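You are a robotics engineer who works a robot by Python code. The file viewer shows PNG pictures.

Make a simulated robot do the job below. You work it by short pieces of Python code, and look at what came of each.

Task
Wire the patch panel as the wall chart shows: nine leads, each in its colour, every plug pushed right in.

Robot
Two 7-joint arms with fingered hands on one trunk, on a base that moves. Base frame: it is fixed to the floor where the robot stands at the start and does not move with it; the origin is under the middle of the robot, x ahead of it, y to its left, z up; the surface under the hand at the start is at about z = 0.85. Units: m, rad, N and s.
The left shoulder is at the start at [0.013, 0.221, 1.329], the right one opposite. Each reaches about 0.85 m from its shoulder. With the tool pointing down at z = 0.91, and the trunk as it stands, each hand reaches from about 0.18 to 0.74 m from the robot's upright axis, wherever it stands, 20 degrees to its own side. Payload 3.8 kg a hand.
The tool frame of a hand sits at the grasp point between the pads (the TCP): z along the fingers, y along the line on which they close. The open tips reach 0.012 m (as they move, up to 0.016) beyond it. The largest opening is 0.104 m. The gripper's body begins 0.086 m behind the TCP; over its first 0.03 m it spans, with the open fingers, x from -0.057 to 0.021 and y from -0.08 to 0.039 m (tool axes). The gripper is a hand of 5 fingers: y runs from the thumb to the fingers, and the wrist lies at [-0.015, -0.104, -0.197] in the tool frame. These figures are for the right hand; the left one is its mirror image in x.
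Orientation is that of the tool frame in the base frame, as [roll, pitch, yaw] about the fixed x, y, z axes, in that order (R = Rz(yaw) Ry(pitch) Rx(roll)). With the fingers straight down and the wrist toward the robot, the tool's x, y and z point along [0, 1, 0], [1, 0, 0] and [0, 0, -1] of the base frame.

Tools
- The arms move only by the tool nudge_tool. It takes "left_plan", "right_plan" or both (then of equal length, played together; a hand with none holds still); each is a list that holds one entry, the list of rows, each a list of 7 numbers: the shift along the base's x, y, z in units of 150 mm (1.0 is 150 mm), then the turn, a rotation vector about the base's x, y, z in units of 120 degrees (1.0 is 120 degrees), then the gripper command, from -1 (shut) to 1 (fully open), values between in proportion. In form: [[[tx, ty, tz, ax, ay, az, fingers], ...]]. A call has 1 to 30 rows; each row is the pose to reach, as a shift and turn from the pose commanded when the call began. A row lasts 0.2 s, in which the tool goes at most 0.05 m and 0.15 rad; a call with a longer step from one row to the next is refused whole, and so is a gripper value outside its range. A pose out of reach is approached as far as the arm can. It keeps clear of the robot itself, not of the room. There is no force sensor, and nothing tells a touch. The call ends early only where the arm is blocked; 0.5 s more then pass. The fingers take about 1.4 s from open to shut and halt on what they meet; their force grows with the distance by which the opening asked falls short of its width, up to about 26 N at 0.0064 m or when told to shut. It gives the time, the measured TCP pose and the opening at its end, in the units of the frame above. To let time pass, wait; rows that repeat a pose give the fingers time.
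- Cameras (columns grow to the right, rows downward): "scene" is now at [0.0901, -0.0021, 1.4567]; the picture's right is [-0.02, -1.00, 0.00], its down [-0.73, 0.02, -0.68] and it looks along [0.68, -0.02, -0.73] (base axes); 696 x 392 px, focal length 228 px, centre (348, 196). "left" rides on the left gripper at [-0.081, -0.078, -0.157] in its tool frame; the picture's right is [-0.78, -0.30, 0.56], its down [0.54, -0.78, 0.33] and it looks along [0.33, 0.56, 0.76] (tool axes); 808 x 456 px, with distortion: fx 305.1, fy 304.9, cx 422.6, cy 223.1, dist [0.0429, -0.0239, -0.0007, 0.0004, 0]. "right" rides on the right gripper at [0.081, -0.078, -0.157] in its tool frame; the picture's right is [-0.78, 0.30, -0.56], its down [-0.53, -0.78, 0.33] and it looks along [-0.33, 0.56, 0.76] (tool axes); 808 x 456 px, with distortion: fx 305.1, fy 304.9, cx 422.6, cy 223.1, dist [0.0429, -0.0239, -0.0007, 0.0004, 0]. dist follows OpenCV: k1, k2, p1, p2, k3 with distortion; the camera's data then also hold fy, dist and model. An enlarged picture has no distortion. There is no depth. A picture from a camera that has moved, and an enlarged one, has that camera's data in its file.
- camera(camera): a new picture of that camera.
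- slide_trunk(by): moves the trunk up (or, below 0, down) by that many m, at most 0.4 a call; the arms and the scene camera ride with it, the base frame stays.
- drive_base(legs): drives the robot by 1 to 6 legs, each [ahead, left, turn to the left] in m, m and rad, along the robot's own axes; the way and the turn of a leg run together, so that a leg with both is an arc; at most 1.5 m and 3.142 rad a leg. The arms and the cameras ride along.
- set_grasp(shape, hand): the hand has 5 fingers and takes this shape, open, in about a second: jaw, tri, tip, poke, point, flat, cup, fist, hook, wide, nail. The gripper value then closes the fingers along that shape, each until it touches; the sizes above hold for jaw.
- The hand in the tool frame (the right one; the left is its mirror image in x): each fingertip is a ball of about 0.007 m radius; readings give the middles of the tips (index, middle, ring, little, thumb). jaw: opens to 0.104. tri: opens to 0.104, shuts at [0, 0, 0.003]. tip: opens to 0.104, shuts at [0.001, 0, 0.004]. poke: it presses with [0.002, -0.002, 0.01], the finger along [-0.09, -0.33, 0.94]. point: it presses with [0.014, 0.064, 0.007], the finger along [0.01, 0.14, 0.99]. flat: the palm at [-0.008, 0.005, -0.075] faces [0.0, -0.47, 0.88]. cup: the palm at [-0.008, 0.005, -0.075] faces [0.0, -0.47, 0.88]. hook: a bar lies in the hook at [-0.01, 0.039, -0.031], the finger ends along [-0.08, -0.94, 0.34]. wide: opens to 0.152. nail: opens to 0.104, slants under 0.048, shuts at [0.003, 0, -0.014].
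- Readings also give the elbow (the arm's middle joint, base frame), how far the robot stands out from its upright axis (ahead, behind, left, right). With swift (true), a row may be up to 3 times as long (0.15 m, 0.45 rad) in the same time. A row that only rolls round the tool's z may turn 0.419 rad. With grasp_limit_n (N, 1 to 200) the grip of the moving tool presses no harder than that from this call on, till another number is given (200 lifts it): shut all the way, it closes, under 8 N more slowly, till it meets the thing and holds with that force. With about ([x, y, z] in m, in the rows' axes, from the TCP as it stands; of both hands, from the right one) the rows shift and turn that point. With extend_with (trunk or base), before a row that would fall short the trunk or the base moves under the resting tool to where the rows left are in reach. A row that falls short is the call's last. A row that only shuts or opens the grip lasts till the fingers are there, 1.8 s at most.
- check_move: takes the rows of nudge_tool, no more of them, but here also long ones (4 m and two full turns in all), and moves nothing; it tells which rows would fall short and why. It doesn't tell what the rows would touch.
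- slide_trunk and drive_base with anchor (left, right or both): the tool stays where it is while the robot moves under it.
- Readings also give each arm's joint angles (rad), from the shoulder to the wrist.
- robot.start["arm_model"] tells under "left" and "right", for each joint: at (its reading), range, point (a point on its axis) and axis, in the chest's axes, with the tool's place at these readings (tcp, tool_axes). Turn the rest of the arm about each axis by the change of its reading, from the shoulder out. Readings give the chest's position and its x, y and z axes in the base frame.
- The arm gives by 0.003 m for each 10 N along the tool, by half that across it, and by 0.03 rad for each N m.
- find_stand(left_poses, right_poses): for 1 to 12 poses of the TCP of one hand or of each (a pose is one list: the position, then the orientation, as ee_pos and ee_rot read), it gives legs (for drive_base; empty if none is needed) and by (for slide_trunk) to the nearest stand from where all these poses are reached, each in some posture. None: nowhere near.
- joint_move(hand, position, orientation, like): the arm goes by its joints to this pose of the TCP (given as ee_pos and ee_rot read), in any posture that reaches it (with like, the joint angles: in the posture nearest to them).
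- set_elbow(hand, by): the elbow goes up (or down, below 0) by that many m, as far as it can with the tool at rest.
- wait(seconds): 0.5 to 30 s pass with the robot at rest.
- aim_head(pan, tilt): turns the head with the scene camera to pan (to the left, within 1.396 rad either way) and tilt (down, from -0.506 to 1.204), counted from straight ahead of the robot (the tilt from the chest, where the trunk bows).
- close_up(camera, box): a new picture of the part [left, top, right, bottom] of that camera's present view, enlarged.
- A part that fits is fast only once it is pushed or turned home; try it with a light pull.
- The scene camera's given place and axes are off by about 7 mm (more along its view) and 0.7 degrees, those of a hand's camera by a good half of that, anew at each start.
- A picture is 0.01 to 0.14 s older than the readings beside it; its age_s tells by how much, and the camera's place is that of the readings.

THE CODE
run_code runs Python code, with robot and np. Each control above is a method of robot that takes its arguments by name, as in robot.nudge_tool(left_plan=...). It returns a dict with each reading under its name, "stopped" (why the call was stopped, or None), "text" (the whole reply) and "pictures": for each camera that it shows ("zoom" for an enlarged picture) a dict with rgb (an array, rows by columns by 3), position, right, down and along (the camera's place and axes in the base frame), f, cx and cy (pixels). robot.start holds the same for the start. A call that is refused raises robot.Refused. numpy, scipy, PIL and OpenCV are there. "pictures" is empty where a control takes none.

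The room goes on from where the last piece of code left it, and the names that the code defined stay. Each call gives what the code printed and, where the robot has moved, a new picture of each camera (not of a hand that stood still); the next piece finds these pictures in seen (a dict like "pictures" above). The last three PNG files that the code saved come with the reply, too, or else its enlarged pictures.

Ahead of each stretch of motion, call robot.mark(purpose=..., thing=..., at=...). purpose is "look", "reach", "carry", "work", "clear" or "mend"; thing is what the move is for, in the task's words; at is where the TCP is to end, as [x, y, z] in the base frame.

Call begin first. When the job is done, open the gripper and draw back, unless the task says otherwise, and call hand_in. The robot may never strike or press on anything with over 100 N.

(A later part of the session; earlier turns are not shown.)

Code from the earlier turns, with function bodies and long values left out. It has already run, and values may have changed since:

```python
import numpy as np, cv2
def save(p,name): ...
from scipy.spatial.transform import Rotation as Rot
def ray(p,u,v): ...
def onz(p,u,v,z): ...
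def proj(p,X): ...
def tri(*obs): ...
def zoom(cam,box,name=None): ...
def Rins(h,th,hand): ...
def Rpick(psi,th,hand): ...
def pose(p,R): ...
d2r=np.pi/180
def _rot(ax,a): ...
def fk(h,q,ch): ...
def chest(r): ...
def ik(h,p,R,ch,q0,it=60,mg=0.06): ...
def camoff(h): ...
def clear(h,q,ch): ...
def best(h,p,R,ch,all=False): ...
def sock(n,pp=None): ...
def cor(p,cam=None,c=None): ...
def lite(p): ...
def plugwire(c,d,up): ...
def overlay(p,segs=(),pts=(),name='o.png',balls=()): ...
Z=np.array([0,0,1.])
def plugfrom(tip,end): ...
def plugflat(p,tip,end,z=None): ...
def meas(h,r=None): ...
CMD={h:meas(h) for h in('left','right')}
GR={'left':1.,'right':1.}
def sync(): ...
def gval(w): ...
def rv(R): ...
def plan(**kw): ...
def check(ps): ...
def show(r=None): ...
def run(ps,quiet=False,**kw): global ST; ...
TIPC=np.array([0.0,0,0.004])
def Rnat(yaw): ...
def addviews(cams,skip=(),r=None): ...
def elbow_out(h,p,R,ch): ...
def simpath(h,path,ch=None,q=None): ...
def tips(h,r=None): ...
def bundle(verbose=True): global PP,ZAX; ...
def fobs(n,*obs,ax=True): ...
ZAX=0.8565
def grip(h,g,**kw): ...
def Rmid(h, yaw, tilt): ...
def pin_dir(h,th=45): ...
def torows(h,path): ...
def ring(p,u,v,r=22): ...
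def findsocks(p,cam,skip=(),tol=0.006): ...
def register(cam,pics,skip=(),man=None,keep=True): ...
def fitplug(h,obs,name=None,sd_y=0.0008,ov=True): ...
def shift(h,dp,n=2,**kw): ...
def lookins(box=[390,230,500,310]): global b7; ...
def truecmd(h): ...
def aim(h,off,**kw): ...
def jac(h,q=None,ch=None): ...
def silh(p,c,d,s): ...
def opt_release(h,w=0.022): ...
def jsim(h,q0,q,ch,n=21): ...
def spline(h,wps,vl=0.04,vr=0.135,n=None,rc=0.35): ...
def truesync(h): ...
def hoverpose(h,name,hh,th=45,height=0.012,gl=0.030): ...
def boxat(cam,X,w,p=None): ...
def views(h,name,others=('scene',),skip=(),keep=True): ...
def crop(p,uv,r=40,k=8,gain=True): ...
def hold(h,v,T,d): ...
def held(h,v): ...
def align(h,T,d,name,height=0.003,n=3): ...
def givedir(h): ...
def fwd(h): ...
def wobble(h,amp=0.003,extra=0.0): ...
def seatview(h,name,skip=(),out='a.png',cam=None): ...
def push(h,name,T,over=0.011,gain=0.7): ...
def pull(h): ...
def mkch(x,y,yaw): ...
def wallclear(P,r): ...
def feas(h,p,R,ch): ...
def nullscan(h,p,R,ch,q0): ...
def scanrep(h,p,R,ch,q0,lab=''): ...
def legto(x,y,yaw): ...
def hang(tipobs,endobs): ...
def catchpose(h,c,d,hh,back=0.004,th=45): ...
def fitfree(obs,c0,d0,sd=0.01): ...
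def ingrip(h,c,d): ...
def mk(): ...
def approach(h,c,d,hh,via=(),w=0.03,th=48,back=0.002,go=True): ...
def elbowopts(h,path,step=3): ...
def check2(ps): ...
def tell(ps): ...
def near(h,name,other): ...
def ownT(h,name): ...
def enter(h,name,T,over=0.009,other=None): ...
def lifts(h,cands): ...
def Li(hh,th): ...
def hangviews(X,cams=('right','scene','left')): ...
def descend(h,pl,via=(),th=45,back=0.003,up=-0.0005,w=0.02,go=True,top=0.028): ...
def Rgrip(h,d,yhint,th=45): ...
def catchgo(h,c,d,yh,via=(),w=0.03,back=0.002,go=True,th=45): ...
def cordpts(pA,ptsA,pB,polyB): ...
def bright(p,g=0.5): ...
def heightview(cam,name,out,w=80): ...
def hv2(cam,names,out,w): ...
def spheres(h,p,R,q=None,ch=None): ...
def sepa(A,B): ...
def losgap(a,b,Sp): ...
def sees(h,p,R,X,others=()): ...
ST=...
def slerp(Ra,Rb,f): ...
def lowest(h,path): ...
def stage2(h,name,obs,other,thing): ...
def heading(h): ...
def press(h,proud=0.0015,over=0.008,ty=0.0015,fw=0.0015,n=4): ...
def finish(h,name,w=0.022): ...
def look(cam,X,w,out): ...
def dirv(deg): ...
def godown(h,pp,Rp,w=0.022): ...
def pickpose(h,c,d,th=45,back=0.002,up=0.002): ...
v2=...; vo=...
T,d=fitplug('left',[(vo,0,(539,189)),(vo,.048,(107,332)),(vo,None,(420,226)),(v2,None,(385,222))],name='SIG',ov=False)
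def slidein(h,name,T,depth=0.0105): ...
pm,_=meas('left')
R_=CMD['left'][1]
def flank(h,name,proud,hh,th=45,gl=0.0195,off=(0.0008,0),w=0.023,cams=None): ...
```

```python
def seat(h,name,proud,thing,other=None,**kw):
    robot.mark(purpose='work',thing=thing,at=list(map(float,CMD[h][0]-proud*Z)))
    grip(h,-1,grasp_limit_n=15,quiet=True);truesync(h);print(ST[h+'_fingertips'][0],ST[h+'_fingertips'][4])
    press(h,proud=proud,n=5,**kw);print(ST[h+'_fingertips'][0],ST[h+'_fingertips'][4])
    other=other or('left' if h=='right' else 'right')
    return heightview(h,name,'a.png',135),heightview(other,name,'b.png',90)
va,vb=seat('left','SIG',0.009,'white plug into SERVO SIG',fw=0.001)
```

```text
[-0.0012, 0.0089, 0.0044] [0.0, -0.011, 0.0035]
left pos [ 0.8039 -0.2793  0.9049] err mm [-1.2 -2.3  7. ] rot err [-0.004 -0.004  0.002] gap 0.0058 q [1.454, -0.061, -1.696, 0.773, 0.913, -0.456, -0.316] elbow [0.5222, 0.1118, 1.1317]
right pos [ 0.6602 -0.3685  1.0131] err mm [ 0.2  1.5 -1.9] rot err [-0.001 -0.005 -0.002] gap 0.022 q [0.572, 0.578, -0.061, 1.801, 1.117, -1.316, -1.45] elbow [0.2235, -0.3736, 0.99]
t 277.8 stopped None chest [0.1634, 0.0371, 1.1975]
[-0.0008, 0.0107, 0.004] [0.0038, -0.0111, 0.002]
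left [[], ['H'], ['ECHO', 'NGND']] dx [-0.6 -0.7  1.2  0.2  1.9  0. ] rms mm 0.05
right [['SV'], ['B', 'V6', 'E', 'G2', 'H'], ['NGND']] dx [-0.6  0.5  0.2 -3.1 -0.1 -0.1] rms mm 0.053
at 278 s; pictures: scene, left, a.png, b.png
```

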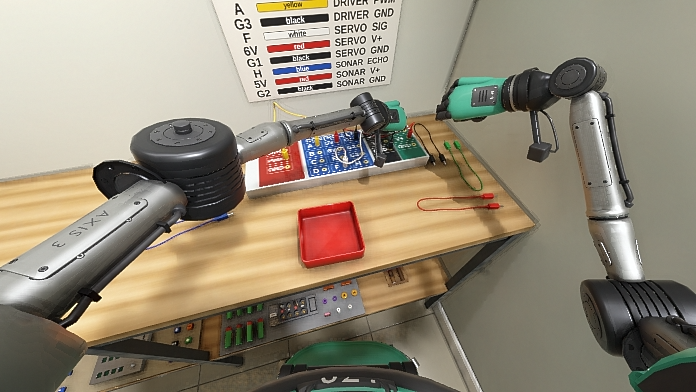

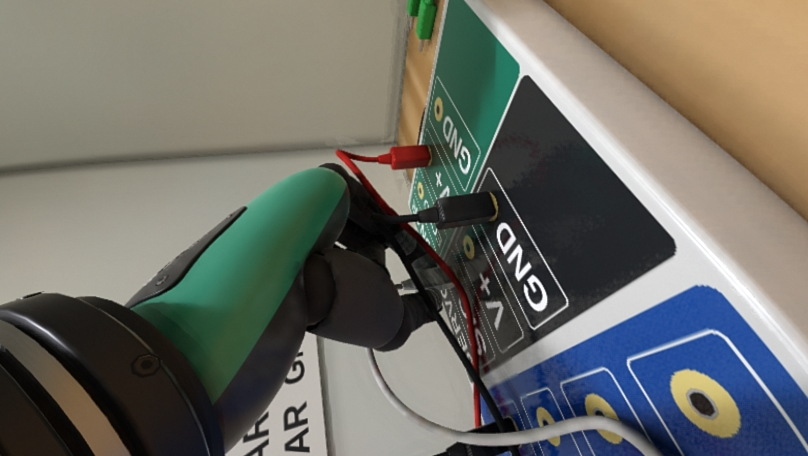

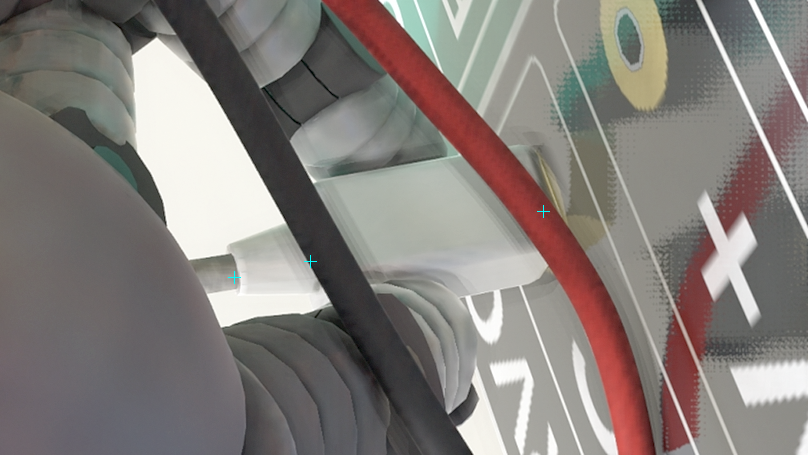

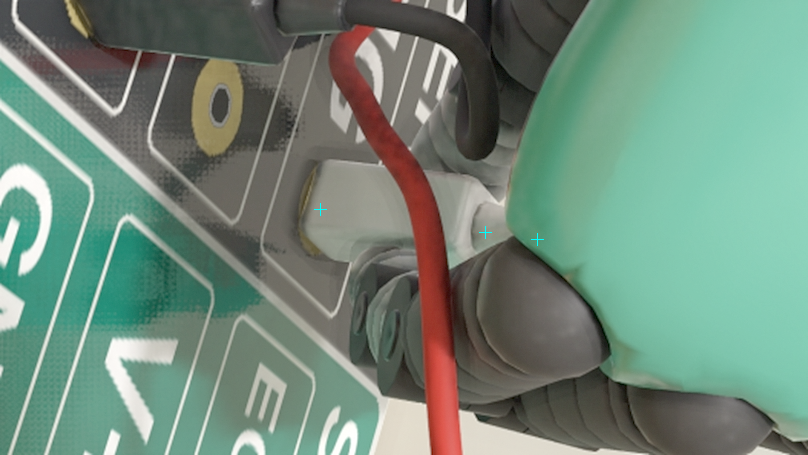

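```python
finish('left','SIG')
pl,Rl=CMD['left']
ps=plan(left=[(pl-0.05*Rl[:,2]+0.01*Z,None,None),([0.69,-0.24,1.03],Li(-15,42),None)],vl=0.035)
if tell(ps):
    run(ps)
    S=look('scene',sock('G2'),150,'a.png');Rz=look('right',sock('G2'),300,'b.png')
```

```text
left pos [ 0.8042 -0.2791  0.907 ] err mm [ 0.7  0.3 -4.1] rot err [0.002 0.005 0.002] gap 0.0058 q [1.463, -0.058, -1.691, 0.782, 0.932, -0.475, -0.332] elbow [0.5244, 0.1103, 1.133]
right pos [ 0.659  -0.3712  1.0133] err mm [-1.  -1.2 -1.7] rot err [ 0.001 -0.002 -0.002] gap 0.022 q [0.574, 0.578, -0.061, 1.801, 1.117, -1.316, -1.45] elbow [0.2232, -0.3791, 0.9885]
t 278.6 stopped None chest [0.165, 0.0368, 1.1968]
left [[], ['H'], ['ECHO', 'NGND']] dx [-0.1 -0.8  0.2 -0.1  0.5 -0.3] rms mm 0.024
every row is in reach
left 6 rows | sim err 0.000 clear 0.092 at 0 [0.5298 0.1207 1.1401] end q [ 1.69  0.34 -1.62  1.57  1.06 -0.71 -0.3 ] elbow [0.5584 0.2185 1.1992]
left pos [ 0.6905 -0.2381  1.028 ] err mm [ 0.5  1.9 -2. ] rot err [0.007 0.002 0.002] gap 0.021 q [1.656, 0.34, -1.581, 1.578, 1.045, -0.744, -0.318] elbow [0.5585, 0.2185, 1.1911]
right pos [ 0.6599 -0.3699  1.0138] err mm [-0.1  0.1 -1.2] rot err [ 0.001 -0.002 -0.002] gap 0.022 q [0.572, 0.578, -0.061, 1.801, 1.117, -1.316, -1.45] elbow [0.2228, -0.3752, 0.9885]
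t 281.7 stopped None chest [0.1631, 0.0365, 1.1969]
scene [['DGND', 'B', 'C', 'D', 'H', 'ECHO', 'NGND'], ['DGND', 'B', 'C', 'D', 'H', 'NGND'], ['H', 'ECHO', 'NGND']] dx [ 0.2  0.5 -0.9  1.  -0.4  0.2] rms mm 0.034
right [['B', 'V6', 'E', 'G2', 'H'], ['B', 'V6', 'E', 'G2', 'H'], ['SV', 'NGND']] dx [-0.4 -0.7  0.9 -0.9  0.9  0.2] rms mm 0.05
at 282 s; pictures: scene, left, c.png, a.png, b.png
```

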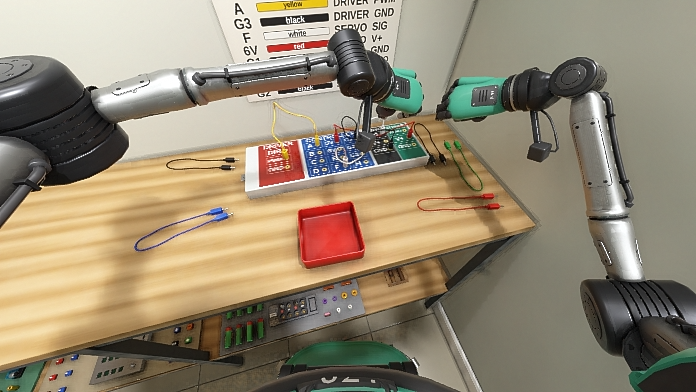

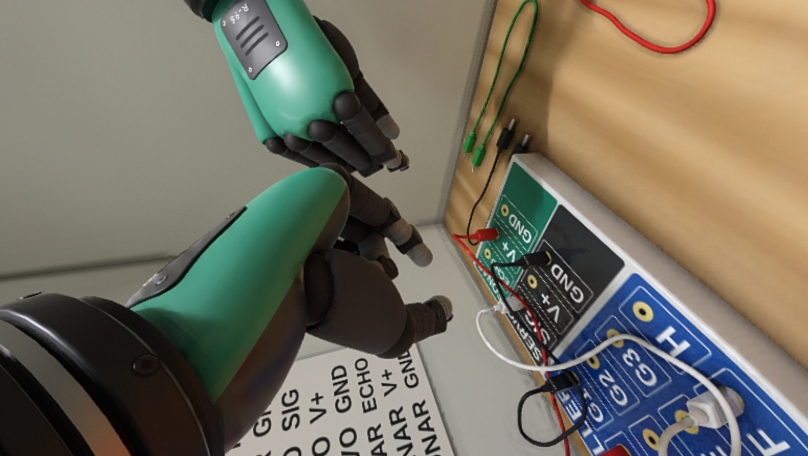

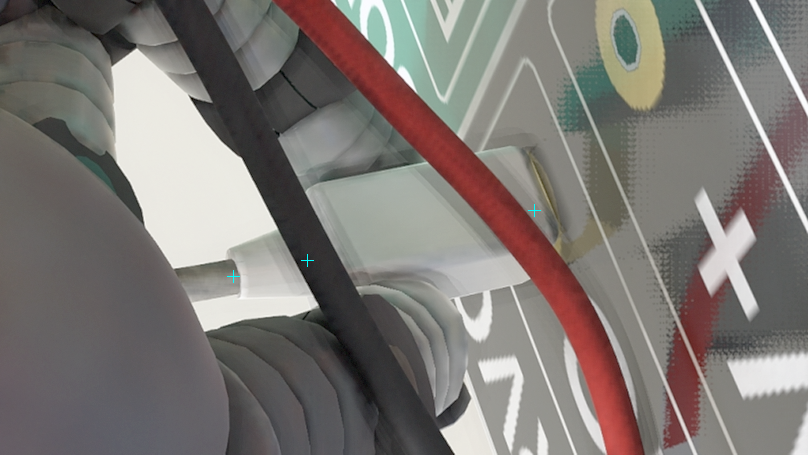

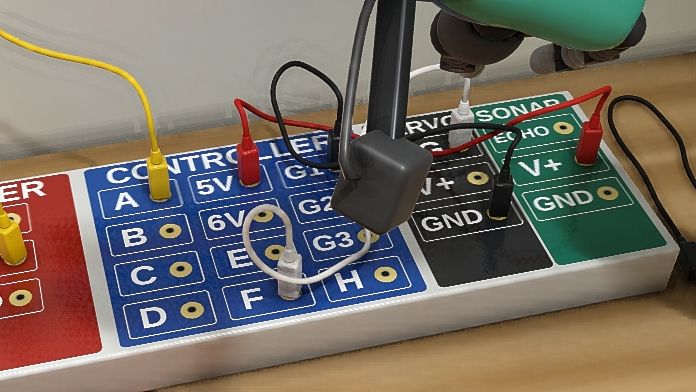

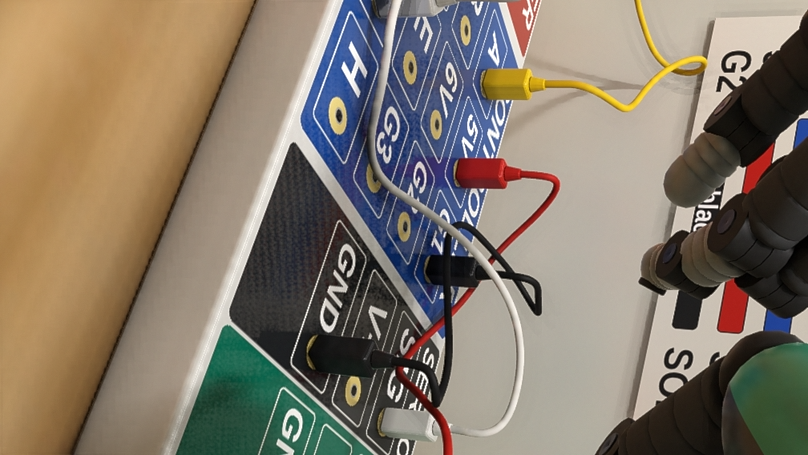

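```python
Xr=[0.495,-0.46,ZAX]
S=look('scene',Xr,116,'a.png')
save(robot.camera(camera='right')['pictures']['right'],'b.png')
S2=look('scene',[0.68,-0.44,ZAX],116,'c.png')
```

```text
scene [[], ['DGND', 'B', 'C', 'D', 'H', 'SV', 'NGND'], ['H', 'ECHO', 'NGND']] dx [ 0.1  0.4 -0.9  0.9 -0.2  0.2] rms mm 0.034
scene [['ECHO', 'NGND'], ['DGND', 'B', 'C', 'D', 'H', 'NGND'], ['H', 'ECHO', 'NGND']] dx [ 0.2  0.4 -0.9  0.8 -0.4  0.2] rms mm 0.027
at 282 s; pictures: a.png, b.png, c.png
```

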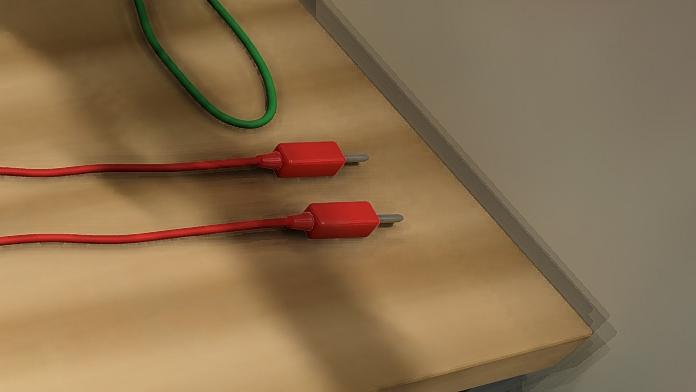

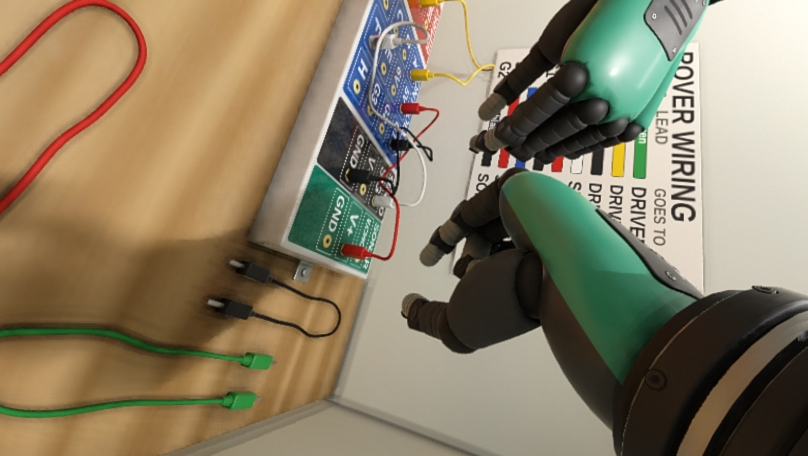

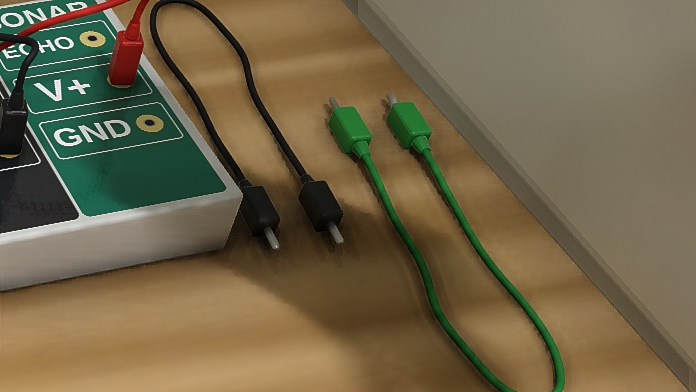

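```python
RA=plugflat(S,(369,157),(258,161));RB=plugflat(S,(403,217),(288,222))
KA=plugflat(S2,(276,248),(243,182));KB=plugflat(S2,(340,242),(304,176));GA=plugflat(S2,(332,97),(366,158));GB=plugflat(S2,(390,95),(427,152))
print('wall',onz(S,480,195,0.85),onz(S2,520,200,0.85),'bench front',onz(S,500,365,0.85))
ch=chest(ST);ql=np.array(ST['left_joint angles']);qr=np.array(ST['right_joint angles']);truesync('left');truesync('right')
pl,Rl=CMD['left']
for PL in(RA,RB):
    pp,Rp=pickpose('left',*PL,th=47,back=0.004,up=0.0005)
    wl=[([0.58,-0.31,1.0],slerp(Rl,Rp,0.6),None),(pp+0.04*Z,Rp,gval(0.021)),(pp,Rp,None)]
    path=spline('left',wl);o=simpath('left',path);print(len(path),o[-1][0].round(2),o[-1][3],min(x[2] for x in o),max(x[1] for x in o))
    LS=[spheres('left',p,R,x[0]) for (p,R,_),x in zip(path,o)]
    res=[]
    for x in(0.62,0.66,0.70,0.74):
      for y in(-0.30,-0.34,-0.38):
        for z in(1.1,1.15,1.2,1.25):
          for hh in(-22,-10):
            for th in(35,45,55):
                p=np.array([x,y,z]);R=Rins(hh*d2r,th*d2r,'right');q,e=ik('right',p,R,ch,qr,25)
                if e>0: continue
                S_=spheres('right',p,R,q);sp=min(sepa(S_,v) for v in LS[3::2]+LS[-1:])
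                if sp>0.035 and clear('right',q,ch)>0.025: res.append((round(float(np.linalg.norm(p-CMD['right'][0])),3),x,y,z,hh,th,round(float(sp),3),round(float(clear('right',q,ch)),3)))
    res.sort();print(*res[:6],sep='\n')
```

```text
centre [ 0.518  -0.4555  0.8564] heading -105.6 len 0.0484
centre [ 0.4873 -0.4467  0.8564] heading -105.2 len 0.0487
centre [ 0.6869 -0.3921  0.8564] heading 168.5 len 0.0474
centre [ 0.6811 -0.4236  0.8564] heading 168.6 len 0.0478
centre [ 0.7248 -0.4699  0.8564] heading -12.8 len 0.0492
centre [ 0.7178 -0.5013  0.8564] heading -11.0 len 0.0464
wall [ 0.4821 -0.5189  0.85  ] [ 0.6578 -0.5268  0.85  ] bench front [ 0.4132 -0.4651  0.85  ]
18 [ 1.05 -0.34 -1.45  0.91  0.21 -0.74  1.91] [0.4379 0.0525 1.0428] 0.07972709775537273 0.019691894673896024
(0.136, 0.66, -0.38, 1.15, -22, 45, 0.062, 0.031)
(0.138, 0.66, -0.34, 1.15, -22, 35, 0.044, 0.043)
(0.138, 0.66, -0.34, 1.15, -22, 45, 0.04, 0.04)
(0.138, 0.66, -0.34, 1.15, -10, 35, 0.044, 0.038)
(0.138, 0.66, -0.34, 1.15, -10, 45, 0.041, 0.038)
(0.141, 0.7, -0.38, 1.15, -22, 35, 0.037, 0.026)
18 [ 1.   -0.34 -1.47  1.03  0.14 -0.82  1.97] [0.4309 0.0546 1.0327] 0.070164249244491 0.0
(0.136, 0.66, -0.38, 1.15, -22, 45, 0.048, 0.031)
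(0.136, 0.66, -0.38, 1.15, -22, 55, 0.039, 0.032)
(0.138, 0.66, -0.34, 1.15, -22, 45, 0.036, 0.04)
(0.138, 0.66, -0.34, 1.15, -10, 45, 0.037, 0.038)
(0.144, 0.62, -0.34, 1.15, -22, 35, 0.037, 0.032)
(0.144, 0.62, -0.34, 1.15, -10, 35, 0.039, 0.029)
at 282 s; pictures: scene
```

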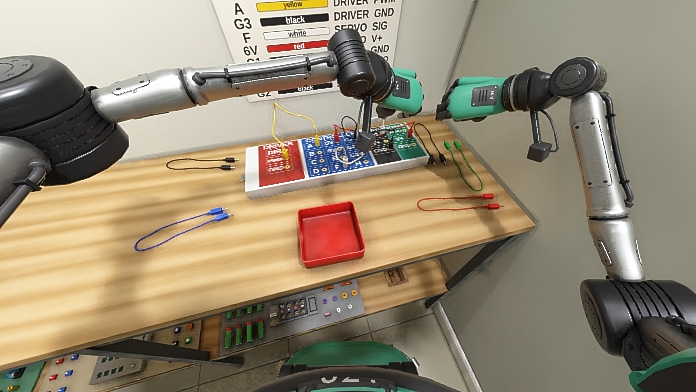

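```python
pp,Rp=pickpose('left',*RB,th=47,back=0.004,up=0.001)
HI=(np.array([0.66,-0.355,1.175]),Rins(-18*d2r,45*d2r,'right'))
pL=spline('left',[([0.60,-0.27,1.0],slerp(Rl,Rp,0.5),None),([0.52,-0.38,0.955],slerp(Rl,Rp,0.9),None),(pp+0.04*Z,Rp,gval(0.021))])
pR=spline('right',[(HI[0],HI[1],None)]);pR=pR+[pR[-1]]*(len(pL)-len(pR))
ps={'left':pL,'right':pR};tell(ps);print(lowest('left',pL))
oL=simpath('left',pL);oR=simpath('right',pR)
print([round(float(sepa(spheres('left',*a[:2],x[0]),spheres('right',*b[:2],y[0]))),3) for a,b,x,y in zip(pL,pR,oL,oR)])
tell({'left':pL+[(pp+0.02*Z,Rp,0),(pp,Rp,0)],'right':pR+pR[-2:]})
```

```text
every row is in reach
left 17 rows | sim err 0.000 clear 0.071 at 16 [0.4262 0.0568 1.0258] end q [ 0.95 -0.34 -1.32  1.12  0.11 -0.93  1.82] elbow [0.4262 0.0568 1.0258]
right 17 rows | sim err 0.000 clear 0.035 at 5 [ 0.2977 -0.3983  1.07  ] end q [ 1.03  0.57 -0.14  1.71  1.22 -1.6  -1.3 ] elbow [ 0.2977 -0.3983  1.07  ]
[0.131, 0.126, 0.158, 0.153, 0.149, 0.144, 0.14, 0.135, 0.129, 0.122, 0.115, 0.108, 0.102, 0.093, 0.076, 0.052, 0.04]
[0.039, 0.038, 0.042, 0.053, 0.072, 0.084, 0.089, 0.095, 0.098, 0.103, 0.1, 0.088, 0.074, 0.061, 0.052, 0.041, 0.036]
every row is in reach
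left 19 rows | sim err 0.000 clear 0.070 at 17 [0.4253 0.0568 1.0249] end q [ 1.   -0.34 -1.47  1.03  0.14 -0.83  1.97] elbow [0.4306 0.0547 1.0323]
right 19 rows | sim err 0.000 clear 0.035 at 5 [ 0.2977 -0.3983  1.07  ] end q [ 1.03  0.57 -0.14  1.71  1.22 -1.6  -1.3 ] elbow [ 0.2977 -0.3983  1.07  ]
at 282 s; pictures: scene
```

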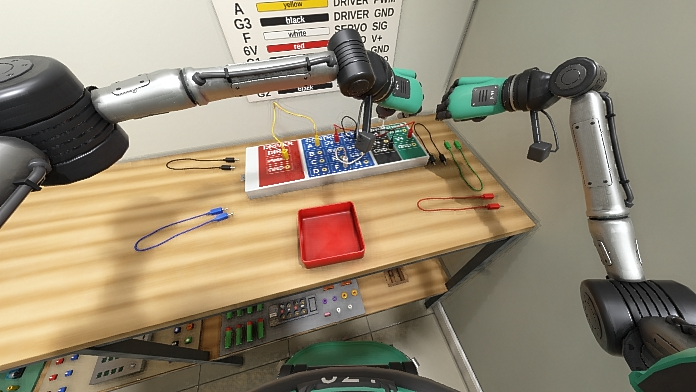

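```python
robot.mark(purpose='reach',thing='first plug of the second red lead',at=list(map(float,pp)))
run(ps)
Lz=look('left',RB[0],135,'a.png');overlay(Lz,plugwire(*RB,Z)+plugwire(*RA,Z),name='a.png')
```

```text
left pos [ 0.4893 -0.4399  0.8971] err mm [ 0.2  0.3 -3.2] rot err [-0.002  0.002 -0.001] gap 0.021 q [1.119, -0.316, -1.513, 1.114, 0.25, -0.888, 2.005] elbow [0.4507, 0.0565, 1.0543]
right pos [ 0.6603 -0.3538  1.1762] err mm [0.3 1.2 1.2] rot err [ 0.006 -0.005 -0.004] gap 0.022 q [1.025, 0.586, -0.143, 1.712, 1.223, -1.587, -1.288] elbow [0.2921, -0.4005, 1.0724]
t 285.6 stopped None chest [0.1634, 0.0376, 1.1983]
left [[], ['SV', 'NGND'], ['SV', 'NGND']] dx [ 1.  -0.2 -0.8  0.5 -1.   0.8] rms mm 0.051
at 286 s; pictures: scene, right, left, a.png
```

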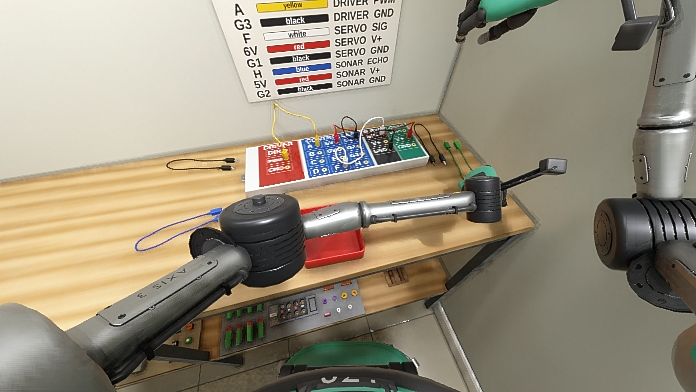

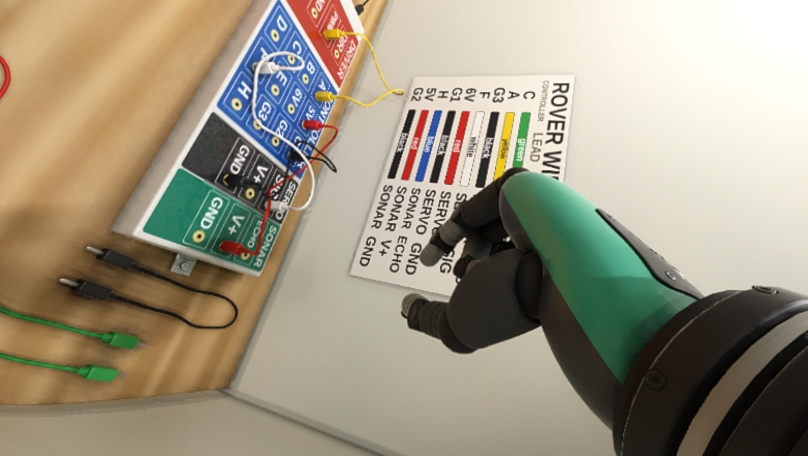

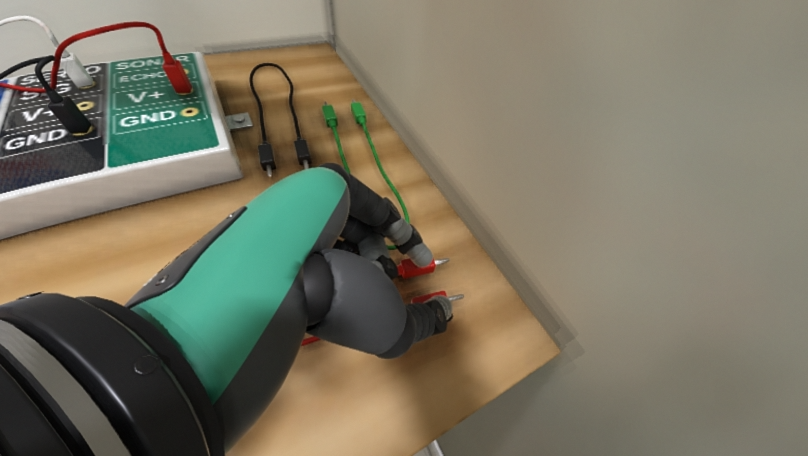

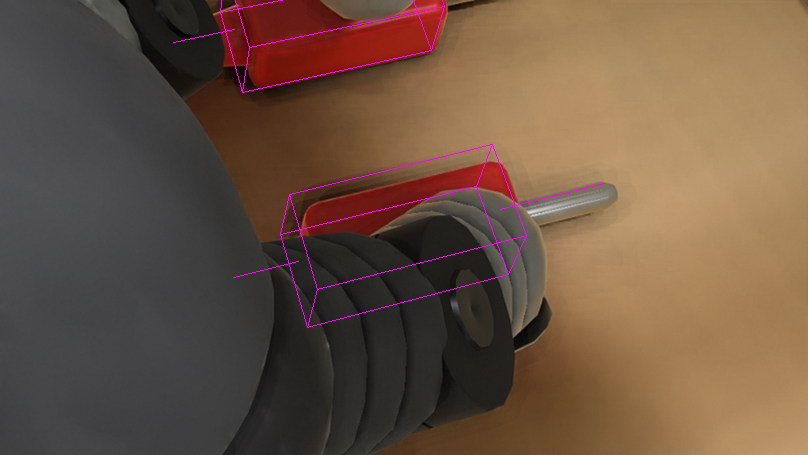

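```python
Tt=onz(Lz,618,191,ZAX);RB2=(Tt-0.027*RB[1],RB[1]);print(RB2[0]-RB[0])
pp,Rp=pickpose('left',*RB2,th=47,back=0.004,up=0.0015)
godown('left',pp,Rp,w=0.021);print(tips('left'))
v=cor(zoom('left',[360,230,495,330]),'left');overlay(v,plugwire(*RB2,Z),balls=[(t,.007) for t in tips('left')],name='a.png')
_=ingrip('left',*RB2)
```

```text
[-0.0017 -0.0009  0.    ]
left pos [ 0.4878 -0.4396  0.8622] err mm [0.4 1.5 1.4] rot err [-0.004  0.001 -0.004] gap 0.021 q [1.075, -0.34, -1.562, 1.026, 0.197, -0.812, 2.053] elbow [0.4422, 0.0525, 1.0481]
right pos [ 0.6603 -0.3526  1.1756] err mm [0.3 2.4 0.6] rot err [ 0.006 -0.005 -0.004] gap 0.022 q [1.023, 0.572, -0.131, 1.71, 1.213, -1.599, -1.292] elbow [0.2948, -0.3949, 1.0692]
t 286.7 stopped None chest [0.1634, 0.0375, 1.1969]
(array([ 0.5037, -0.447 ,  0.8599]), array([ 0.4695, -0.4376,  0.8611]))
plug centre from pinch: ahead 4.1, to index 0.5, below 5.4 mm
at 287 s; pictures: scene, left, a.png
```

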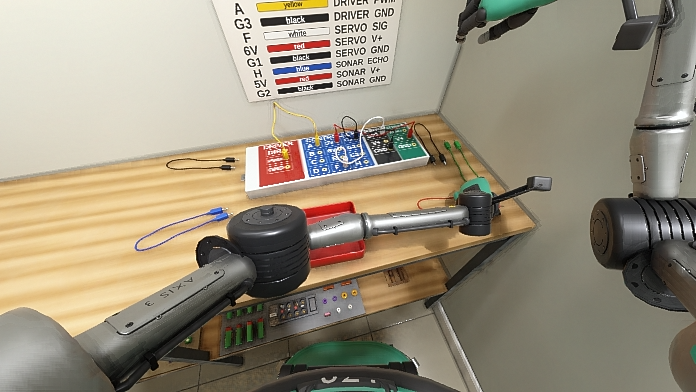

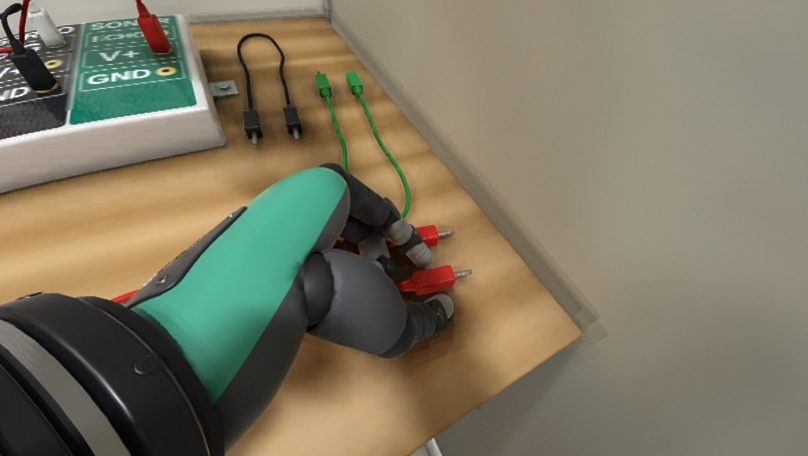

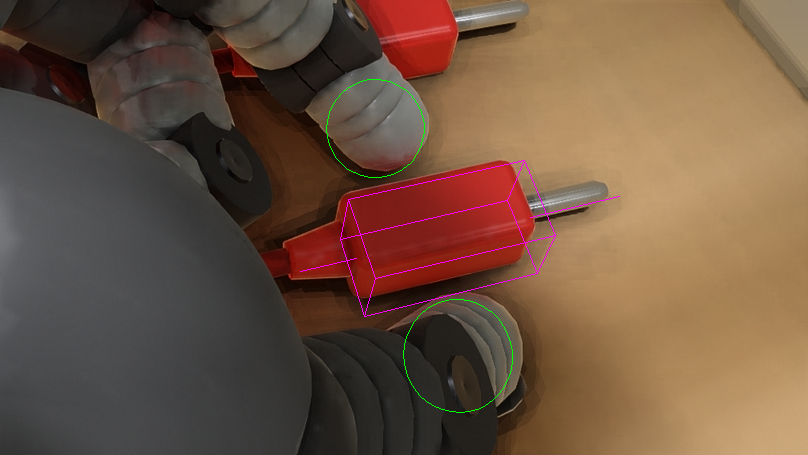

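```python
truesync('left');truesync('right');pl,Rl=CMD['left'];ch=chest(ST)
for psi,tgt in((-75,[0.60,-0.17,1.29]),(-60,[0.62,-0.15,1.29]),(-90,[0.60,-0.15,1.29]),(-75,[0.62,-0.10,1.29])):
  for pitch in(0,25):
    Rt=Rpick(psi*d2r,47*d2r,'left');Rt=Rot.from_rotvec(pitch*d2r*np.cross(Z,dirv(psi))).as_matrix()@Rt
    wl=[(pl+0.04*Z,Rl,None),([0.53,-0.27,0.97],slerp(Rl,Rt,0.3),None),([0.58,-0.16,1.12],slerp(Rl,Rt,0.7),None),(tgt,Rt,None)]
    path=spline('left',wl);o=simpath('left',path)
    RS=spheres('right',*CMD['right'],np.array(ST['right_joint angles']))
    sp=min(sepa(spheres('left',p,R,x[0]),RS) for (p,R,_),x in zip(path,o))
    print(psi,pitch,tgt,len(path),'q',o[-1][0].round(2),o[-1][3].round(2),'clear %.3f err %.3f sep %.3f'%(min(x[2] for x in o),max(x[1] for x in o),sp),'pin',(Rt@pin_dir('left',47)).round(2))
```

```text
-75 0 [0.6, -0.17, 1.29] 16 q [ 1.71  0.21 -0.9   1.85  0.79 -1.92  2.03] [0.55 0.19 1.22] clear 0.088 err 0.000 sep 0.034 pin [ 0.26 -0.97  0.  ]
-75 25 [0.6, -0.17, 1.29] 16 q [ 2.1   0.12 -1.22  1.45  1.22 -1.95  1.85] [0.52 0.17 1.33] clear 0.088 err 0.000 sep 0.034 pin [ 0.23 -0.88 -0.42]
-60 0 [0.62, -0.15, 1.29] 16 q [ 1.93  0.27 -1.14  1.8   0.93 -1.95  2.32] [0.54 0.21 1.28] clear 0.088 err 0.000 sep 0.034 pin [ 0.5  -0.87  0.  ]
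-60 25 [0.62, -0.15, 1.29] 16 q [ 2.26  0.12 -1.43  1.36  1.38 -1.95  2.04] [0.5  0.17 1.36] clear 0.074 err 0.000 sep 0.034 pin [ 0.45 -0.78 -0.42]
-90 0 [0.6, -0.15, 1.29] 16 q [ 1.71  0.42 -0.9   1.92  1.04 -1.66  1.85] [0.56 0.25 1.22] clear 0.088 err 0.000 sep 0.034 pin [ 0. -1.  0.]
-90 25 [0.6, -0.15, 1.29] 16 q [ 1.92  0.2  -1.    1.59  1.11 -1.95  1.58] [0.54 0.19 1.28] clear 0.088 err 0.000 sep 0.034 pin [ 0.   -0.91 -0.42]
-75 0 [0.62, -0.1, 1.29] 17 q [ 1.65  0.42 -0.81  2.    0.89 -1.91  1.97] [0.56 0.25 1.21] clear 0.088 err 0.000 sep 0.034 pin [ 0.26 -0.97  0.  ]
-75 25 [0.62, -0.1, 1.29] 17 q [ 2.09  0.36 -1.21  1.64  1.28 -1.95  1.81] [0.53 0.24 1.32] clear 0.088 err 0.000 sep 0.034 pin [ 0.23 -0.88 -0.42]
at 287 s; pictures: scene
```

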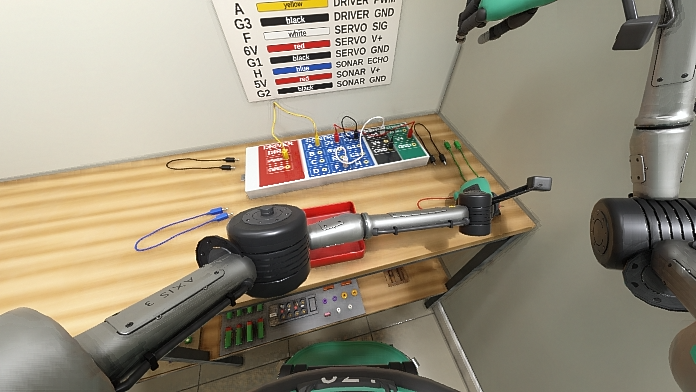

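```python
Rt=Rpick(-90*d2r,47*d2r,'left');tgt=np.array([0.625,-0.195,1.295])
p1=pl-0.0015*Z
CMDsave=CMD['left']
wl=[(pl+0.04*Z,Rl,-1),([0.54,-0.29,0.97],slerp(Rl,Rt,0.4),None),([0.60,-0.205,1.12],slerp(Rl,Rt,0.8),None),(tgt,Rt,None)]
pL=[(p1,Rl,-1),(pl+0.002*Z,Rl,-1)]+[(p,R,-1) for p,R,_ in spline('left',wl,vl=0.034)]
o=simpath('left',pL);RS=spheres('right',*CMD['right'],np.array(ST['right_joint angles']))
print([round(float(sepa(spheres('left',p,R,x[0]),RS)),3) for (p,R,_),x in zip(pL,o)])
if tell({'left':pL}):
    run({'left':[(p1,Rl,GR['left']),(p1,Rl,-1)]},grasp_limit_n=14,quiet=True);print(tips('left'),ST['left_fingertips'][0],ST['left_fingertips'][4])
    robot.mark(purpose='carry',thing='second red lead, lifted so that its other plug hangs free',at=list(map(float,tgt)))
    run({'left':pL});print(ST['left_fingertips'][0],ST['left_fingertips'][4])
    v=cor(zoom('left',[360,230,495,330]),'left');save(v,'a.png')
```

```text
[0.037, 0.037, 0.034, 0.04, 0.055, 0.074, 0.093, 0.106, 0.116, 0.121, 0.126, 0.127, 0.124, 0.119, 0.109, 0.096, 0.092, 0.096, 0.099, 0.103]
every row is in reach
left 20 rows | sim err 0.001 clear 0.082 at 0 [0.4404 0.0526 1.0465] end q [ 1.73  0.28 -0.93  1.72  0.96 -1.61  1.79] elbow [0.556  0.2102 1.2296]
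(array([ 0.498 , -0.4462,  0.8583]), array([ 0.4746, -0.4399,  0.8599])) [0.0004, 0.0116, 0.0054] [-0.0008, -0.0126, 0.0043]
left pos [ 0.6243 -0.1955  1.2946] err mm [-0.7 -0.5 -0.4] rot err [-0.004  0.    -0.005] gap 0.0038 q [1.733, 0.29, -0.941, 1.726, 0.969, -1.6, 1.794] elbow [0.5558, 0.214, 1.2337]
right pos [ 0.6605 -0.3529  1.1753] err mm [0.8 2.4 0.4] rot err [ 0.005 -0.004 -0.007] gap 0.022 q [1.021, 0.572, -0.131, 1.712, 1.211, -1.597, -1.292] elbow [0.2986, -0.3953, 1.07]
t 292.0 stopped None chest [0.1622, 0.0379, 1.1971]
[-0.0016, 0.0117, 0.0043] [-0.0014, -0.0107, 0.003]
at 292 s; pictures: scene, left, a.png
```

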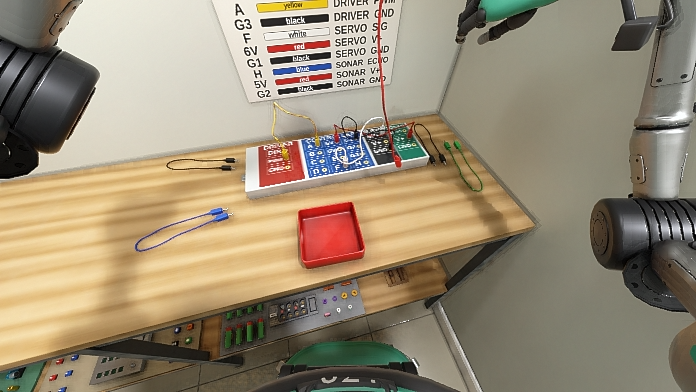

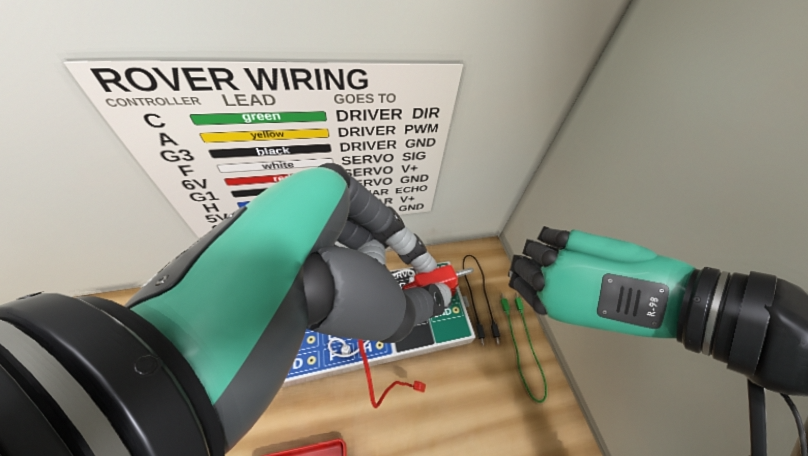

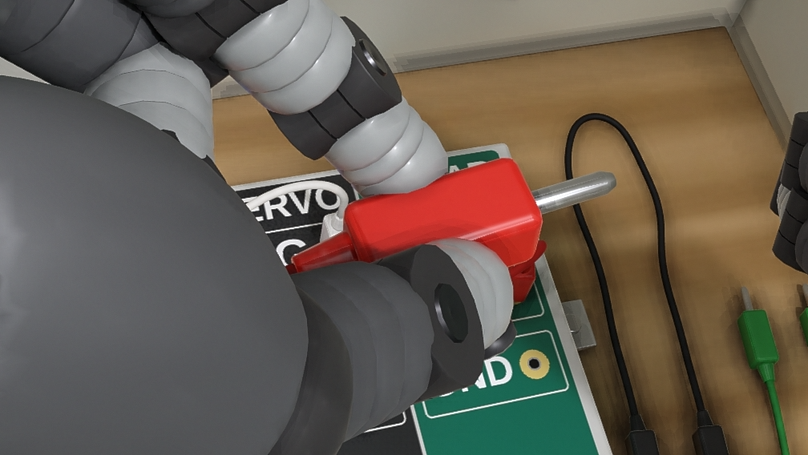

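```python
X0=np.array([0.615,-0.19,0.97])
S=look('scene',X0,116,'a.png');Lz=look('left',X0,135,'b.png');print(ST['time_s'])
```

```text
scene [['SV', 'ECHO', 'NGND'], ['DGND', 'B', 'C', 'D', 'SV', 'ECHO', 'NGND'], ['ECHO', 'NGND']] dx [ 0.1  0.5 -0.5  1.  -0.3  0.4] rms mm 0.035
left [[], ['C', 'D', 'H', 'NGND'], ['C', 'D', 'H', 'NGND']] dx [-1.   0.5  0.1  1.4  0.5 -1.1] rms mm 0.142
292.0
at 296 s; pictures: a.png, b.png
```

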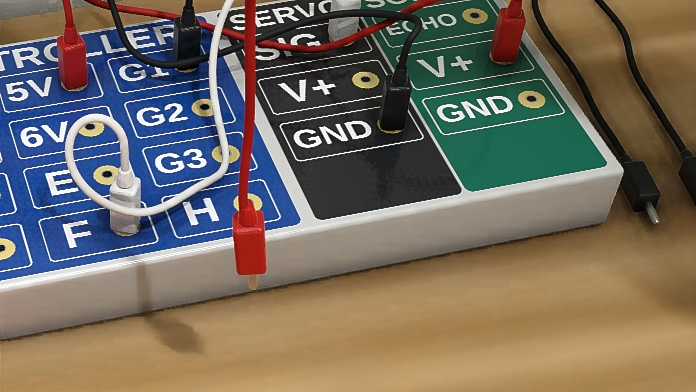

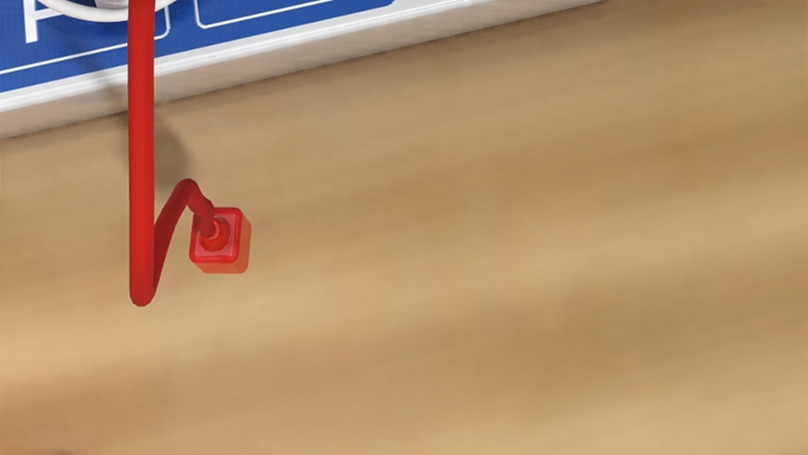

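```python
E_,e_=tri((S,247,199),(Lz,213,228));print(E_,e_)
cs=[onz(Lz,u,v,E_[2]-0.008) for u,v in[(192,208),(243,209),(238,263),(190,262)]]
print([round(float(np.degrees(np.arctan2(*(cs[(i+1)%4]-cs[i])[1::-1]))),1) for i in range(4)])
c=E_-0.021*Z;d=-Z
truesync('right');R=Rins(-5*d2r,45*d2r,'right');pre=c-R@TIPC-0.055*dirv(-5)
ps=plan(right=[([0.60,-0.27,1.06],slerp(CMD['right'][1],R,.5),gval(0.03)),(pre,R,None)]);tell(ps);print(lowest('right',ps['right']))
```

```text
[ 0.6272 -0.1497  0.9724] [0.0039, 0.0039]
[-107.3, 163.0, 72.5, -12.6]
every row is in reach
right 10 rows | sim err 0.000 clear 0.037 at 0 [ 0.2888 -0.3956  1.0585] end q [ 0.24  0.48 -0.32  2.28  0.93 -1.25 -1.34] elbow [ 0.1624 -0.3246  0.9369]
[0.301, 0.275, 0.248, 0.222, 0.197, 0.173, 0.151, 0.128, 0.084, 0.058]
at 297 s; pictures: scene
```

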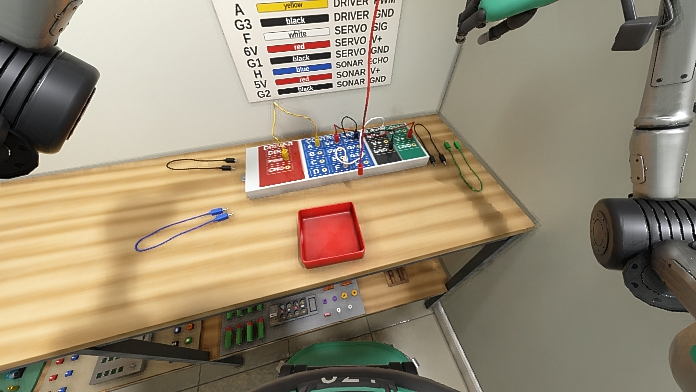

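```python
R=Rins(-12*d2r,45*d2r,'right');pre=c-R@TIPC-0.05*dirv(-12)
ps=plan(right=[([0.60,-0.27,1.06],slerp(CMD['right'][1],R,.5),gval(0.03)),(pre,R,None)])
if tell(ps):
    robot.mark(purpose='reach',thing='second plug of the second red lead',at=list(map(float,c-R@TIPC)))
    run(ps)
    Rz,S,Lz=hangviews(c)
```

```text
every row is in reach
right 10 rows | sim err 0.000 clear 0.037 at 0 [ 0.2885 -0.3956  1.0581] end q [ 0.25  0.46 -0.39  2.31  0.75 -1.23 -1.17] elbow [ 0.1661 -0.3189  0.9343]
left pos [ 0.6243 -0.1957  1.2943] err mm [-0.7 -0.7 -0.7] rot err [-0.004 -0.002 -0.004] gap 0.0032 q [1.744, 0.298, -0.953, 1.728, 0.979, -1.59, 1.803] elbow [0.5556, 0.2133, 1.2334]
right pos [ 0.5741 -0.1371  0.9532] err mm [-1.4  1.6 -1. ] rot err [-0.001 -0.006 -0.009] gap 0.0294 q [0.237, 0.463, -0.394, 2.32, 0.731, -1.216, -1.162] elbow [0.1638, -0.3206, 0.9336]
t 299.6 stopped None chest [0.1621, 0.0378, 1.1969]
right [[], ['B', 'C', 'D', 'H']] dx [-0.4  1.   0.4  0.9  0.6  0. ] rms mm 0.068
scene [['B', 'C', 'D', 'SV', 'NGND'], ['DGND', 'B', 'C', 'D']] dx [ 0.1  0.2 -0.6  0.6 -0.2  0.3] rms mm 0.027
left [['D'], ['C', 'D', 'H', 'NGND']] dx [-0.5  0.2  0.3  1.   0.  -0.8] rms mm 0.111
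at 300 s; pictures: scene, right, a.png, b.png, c.png
```

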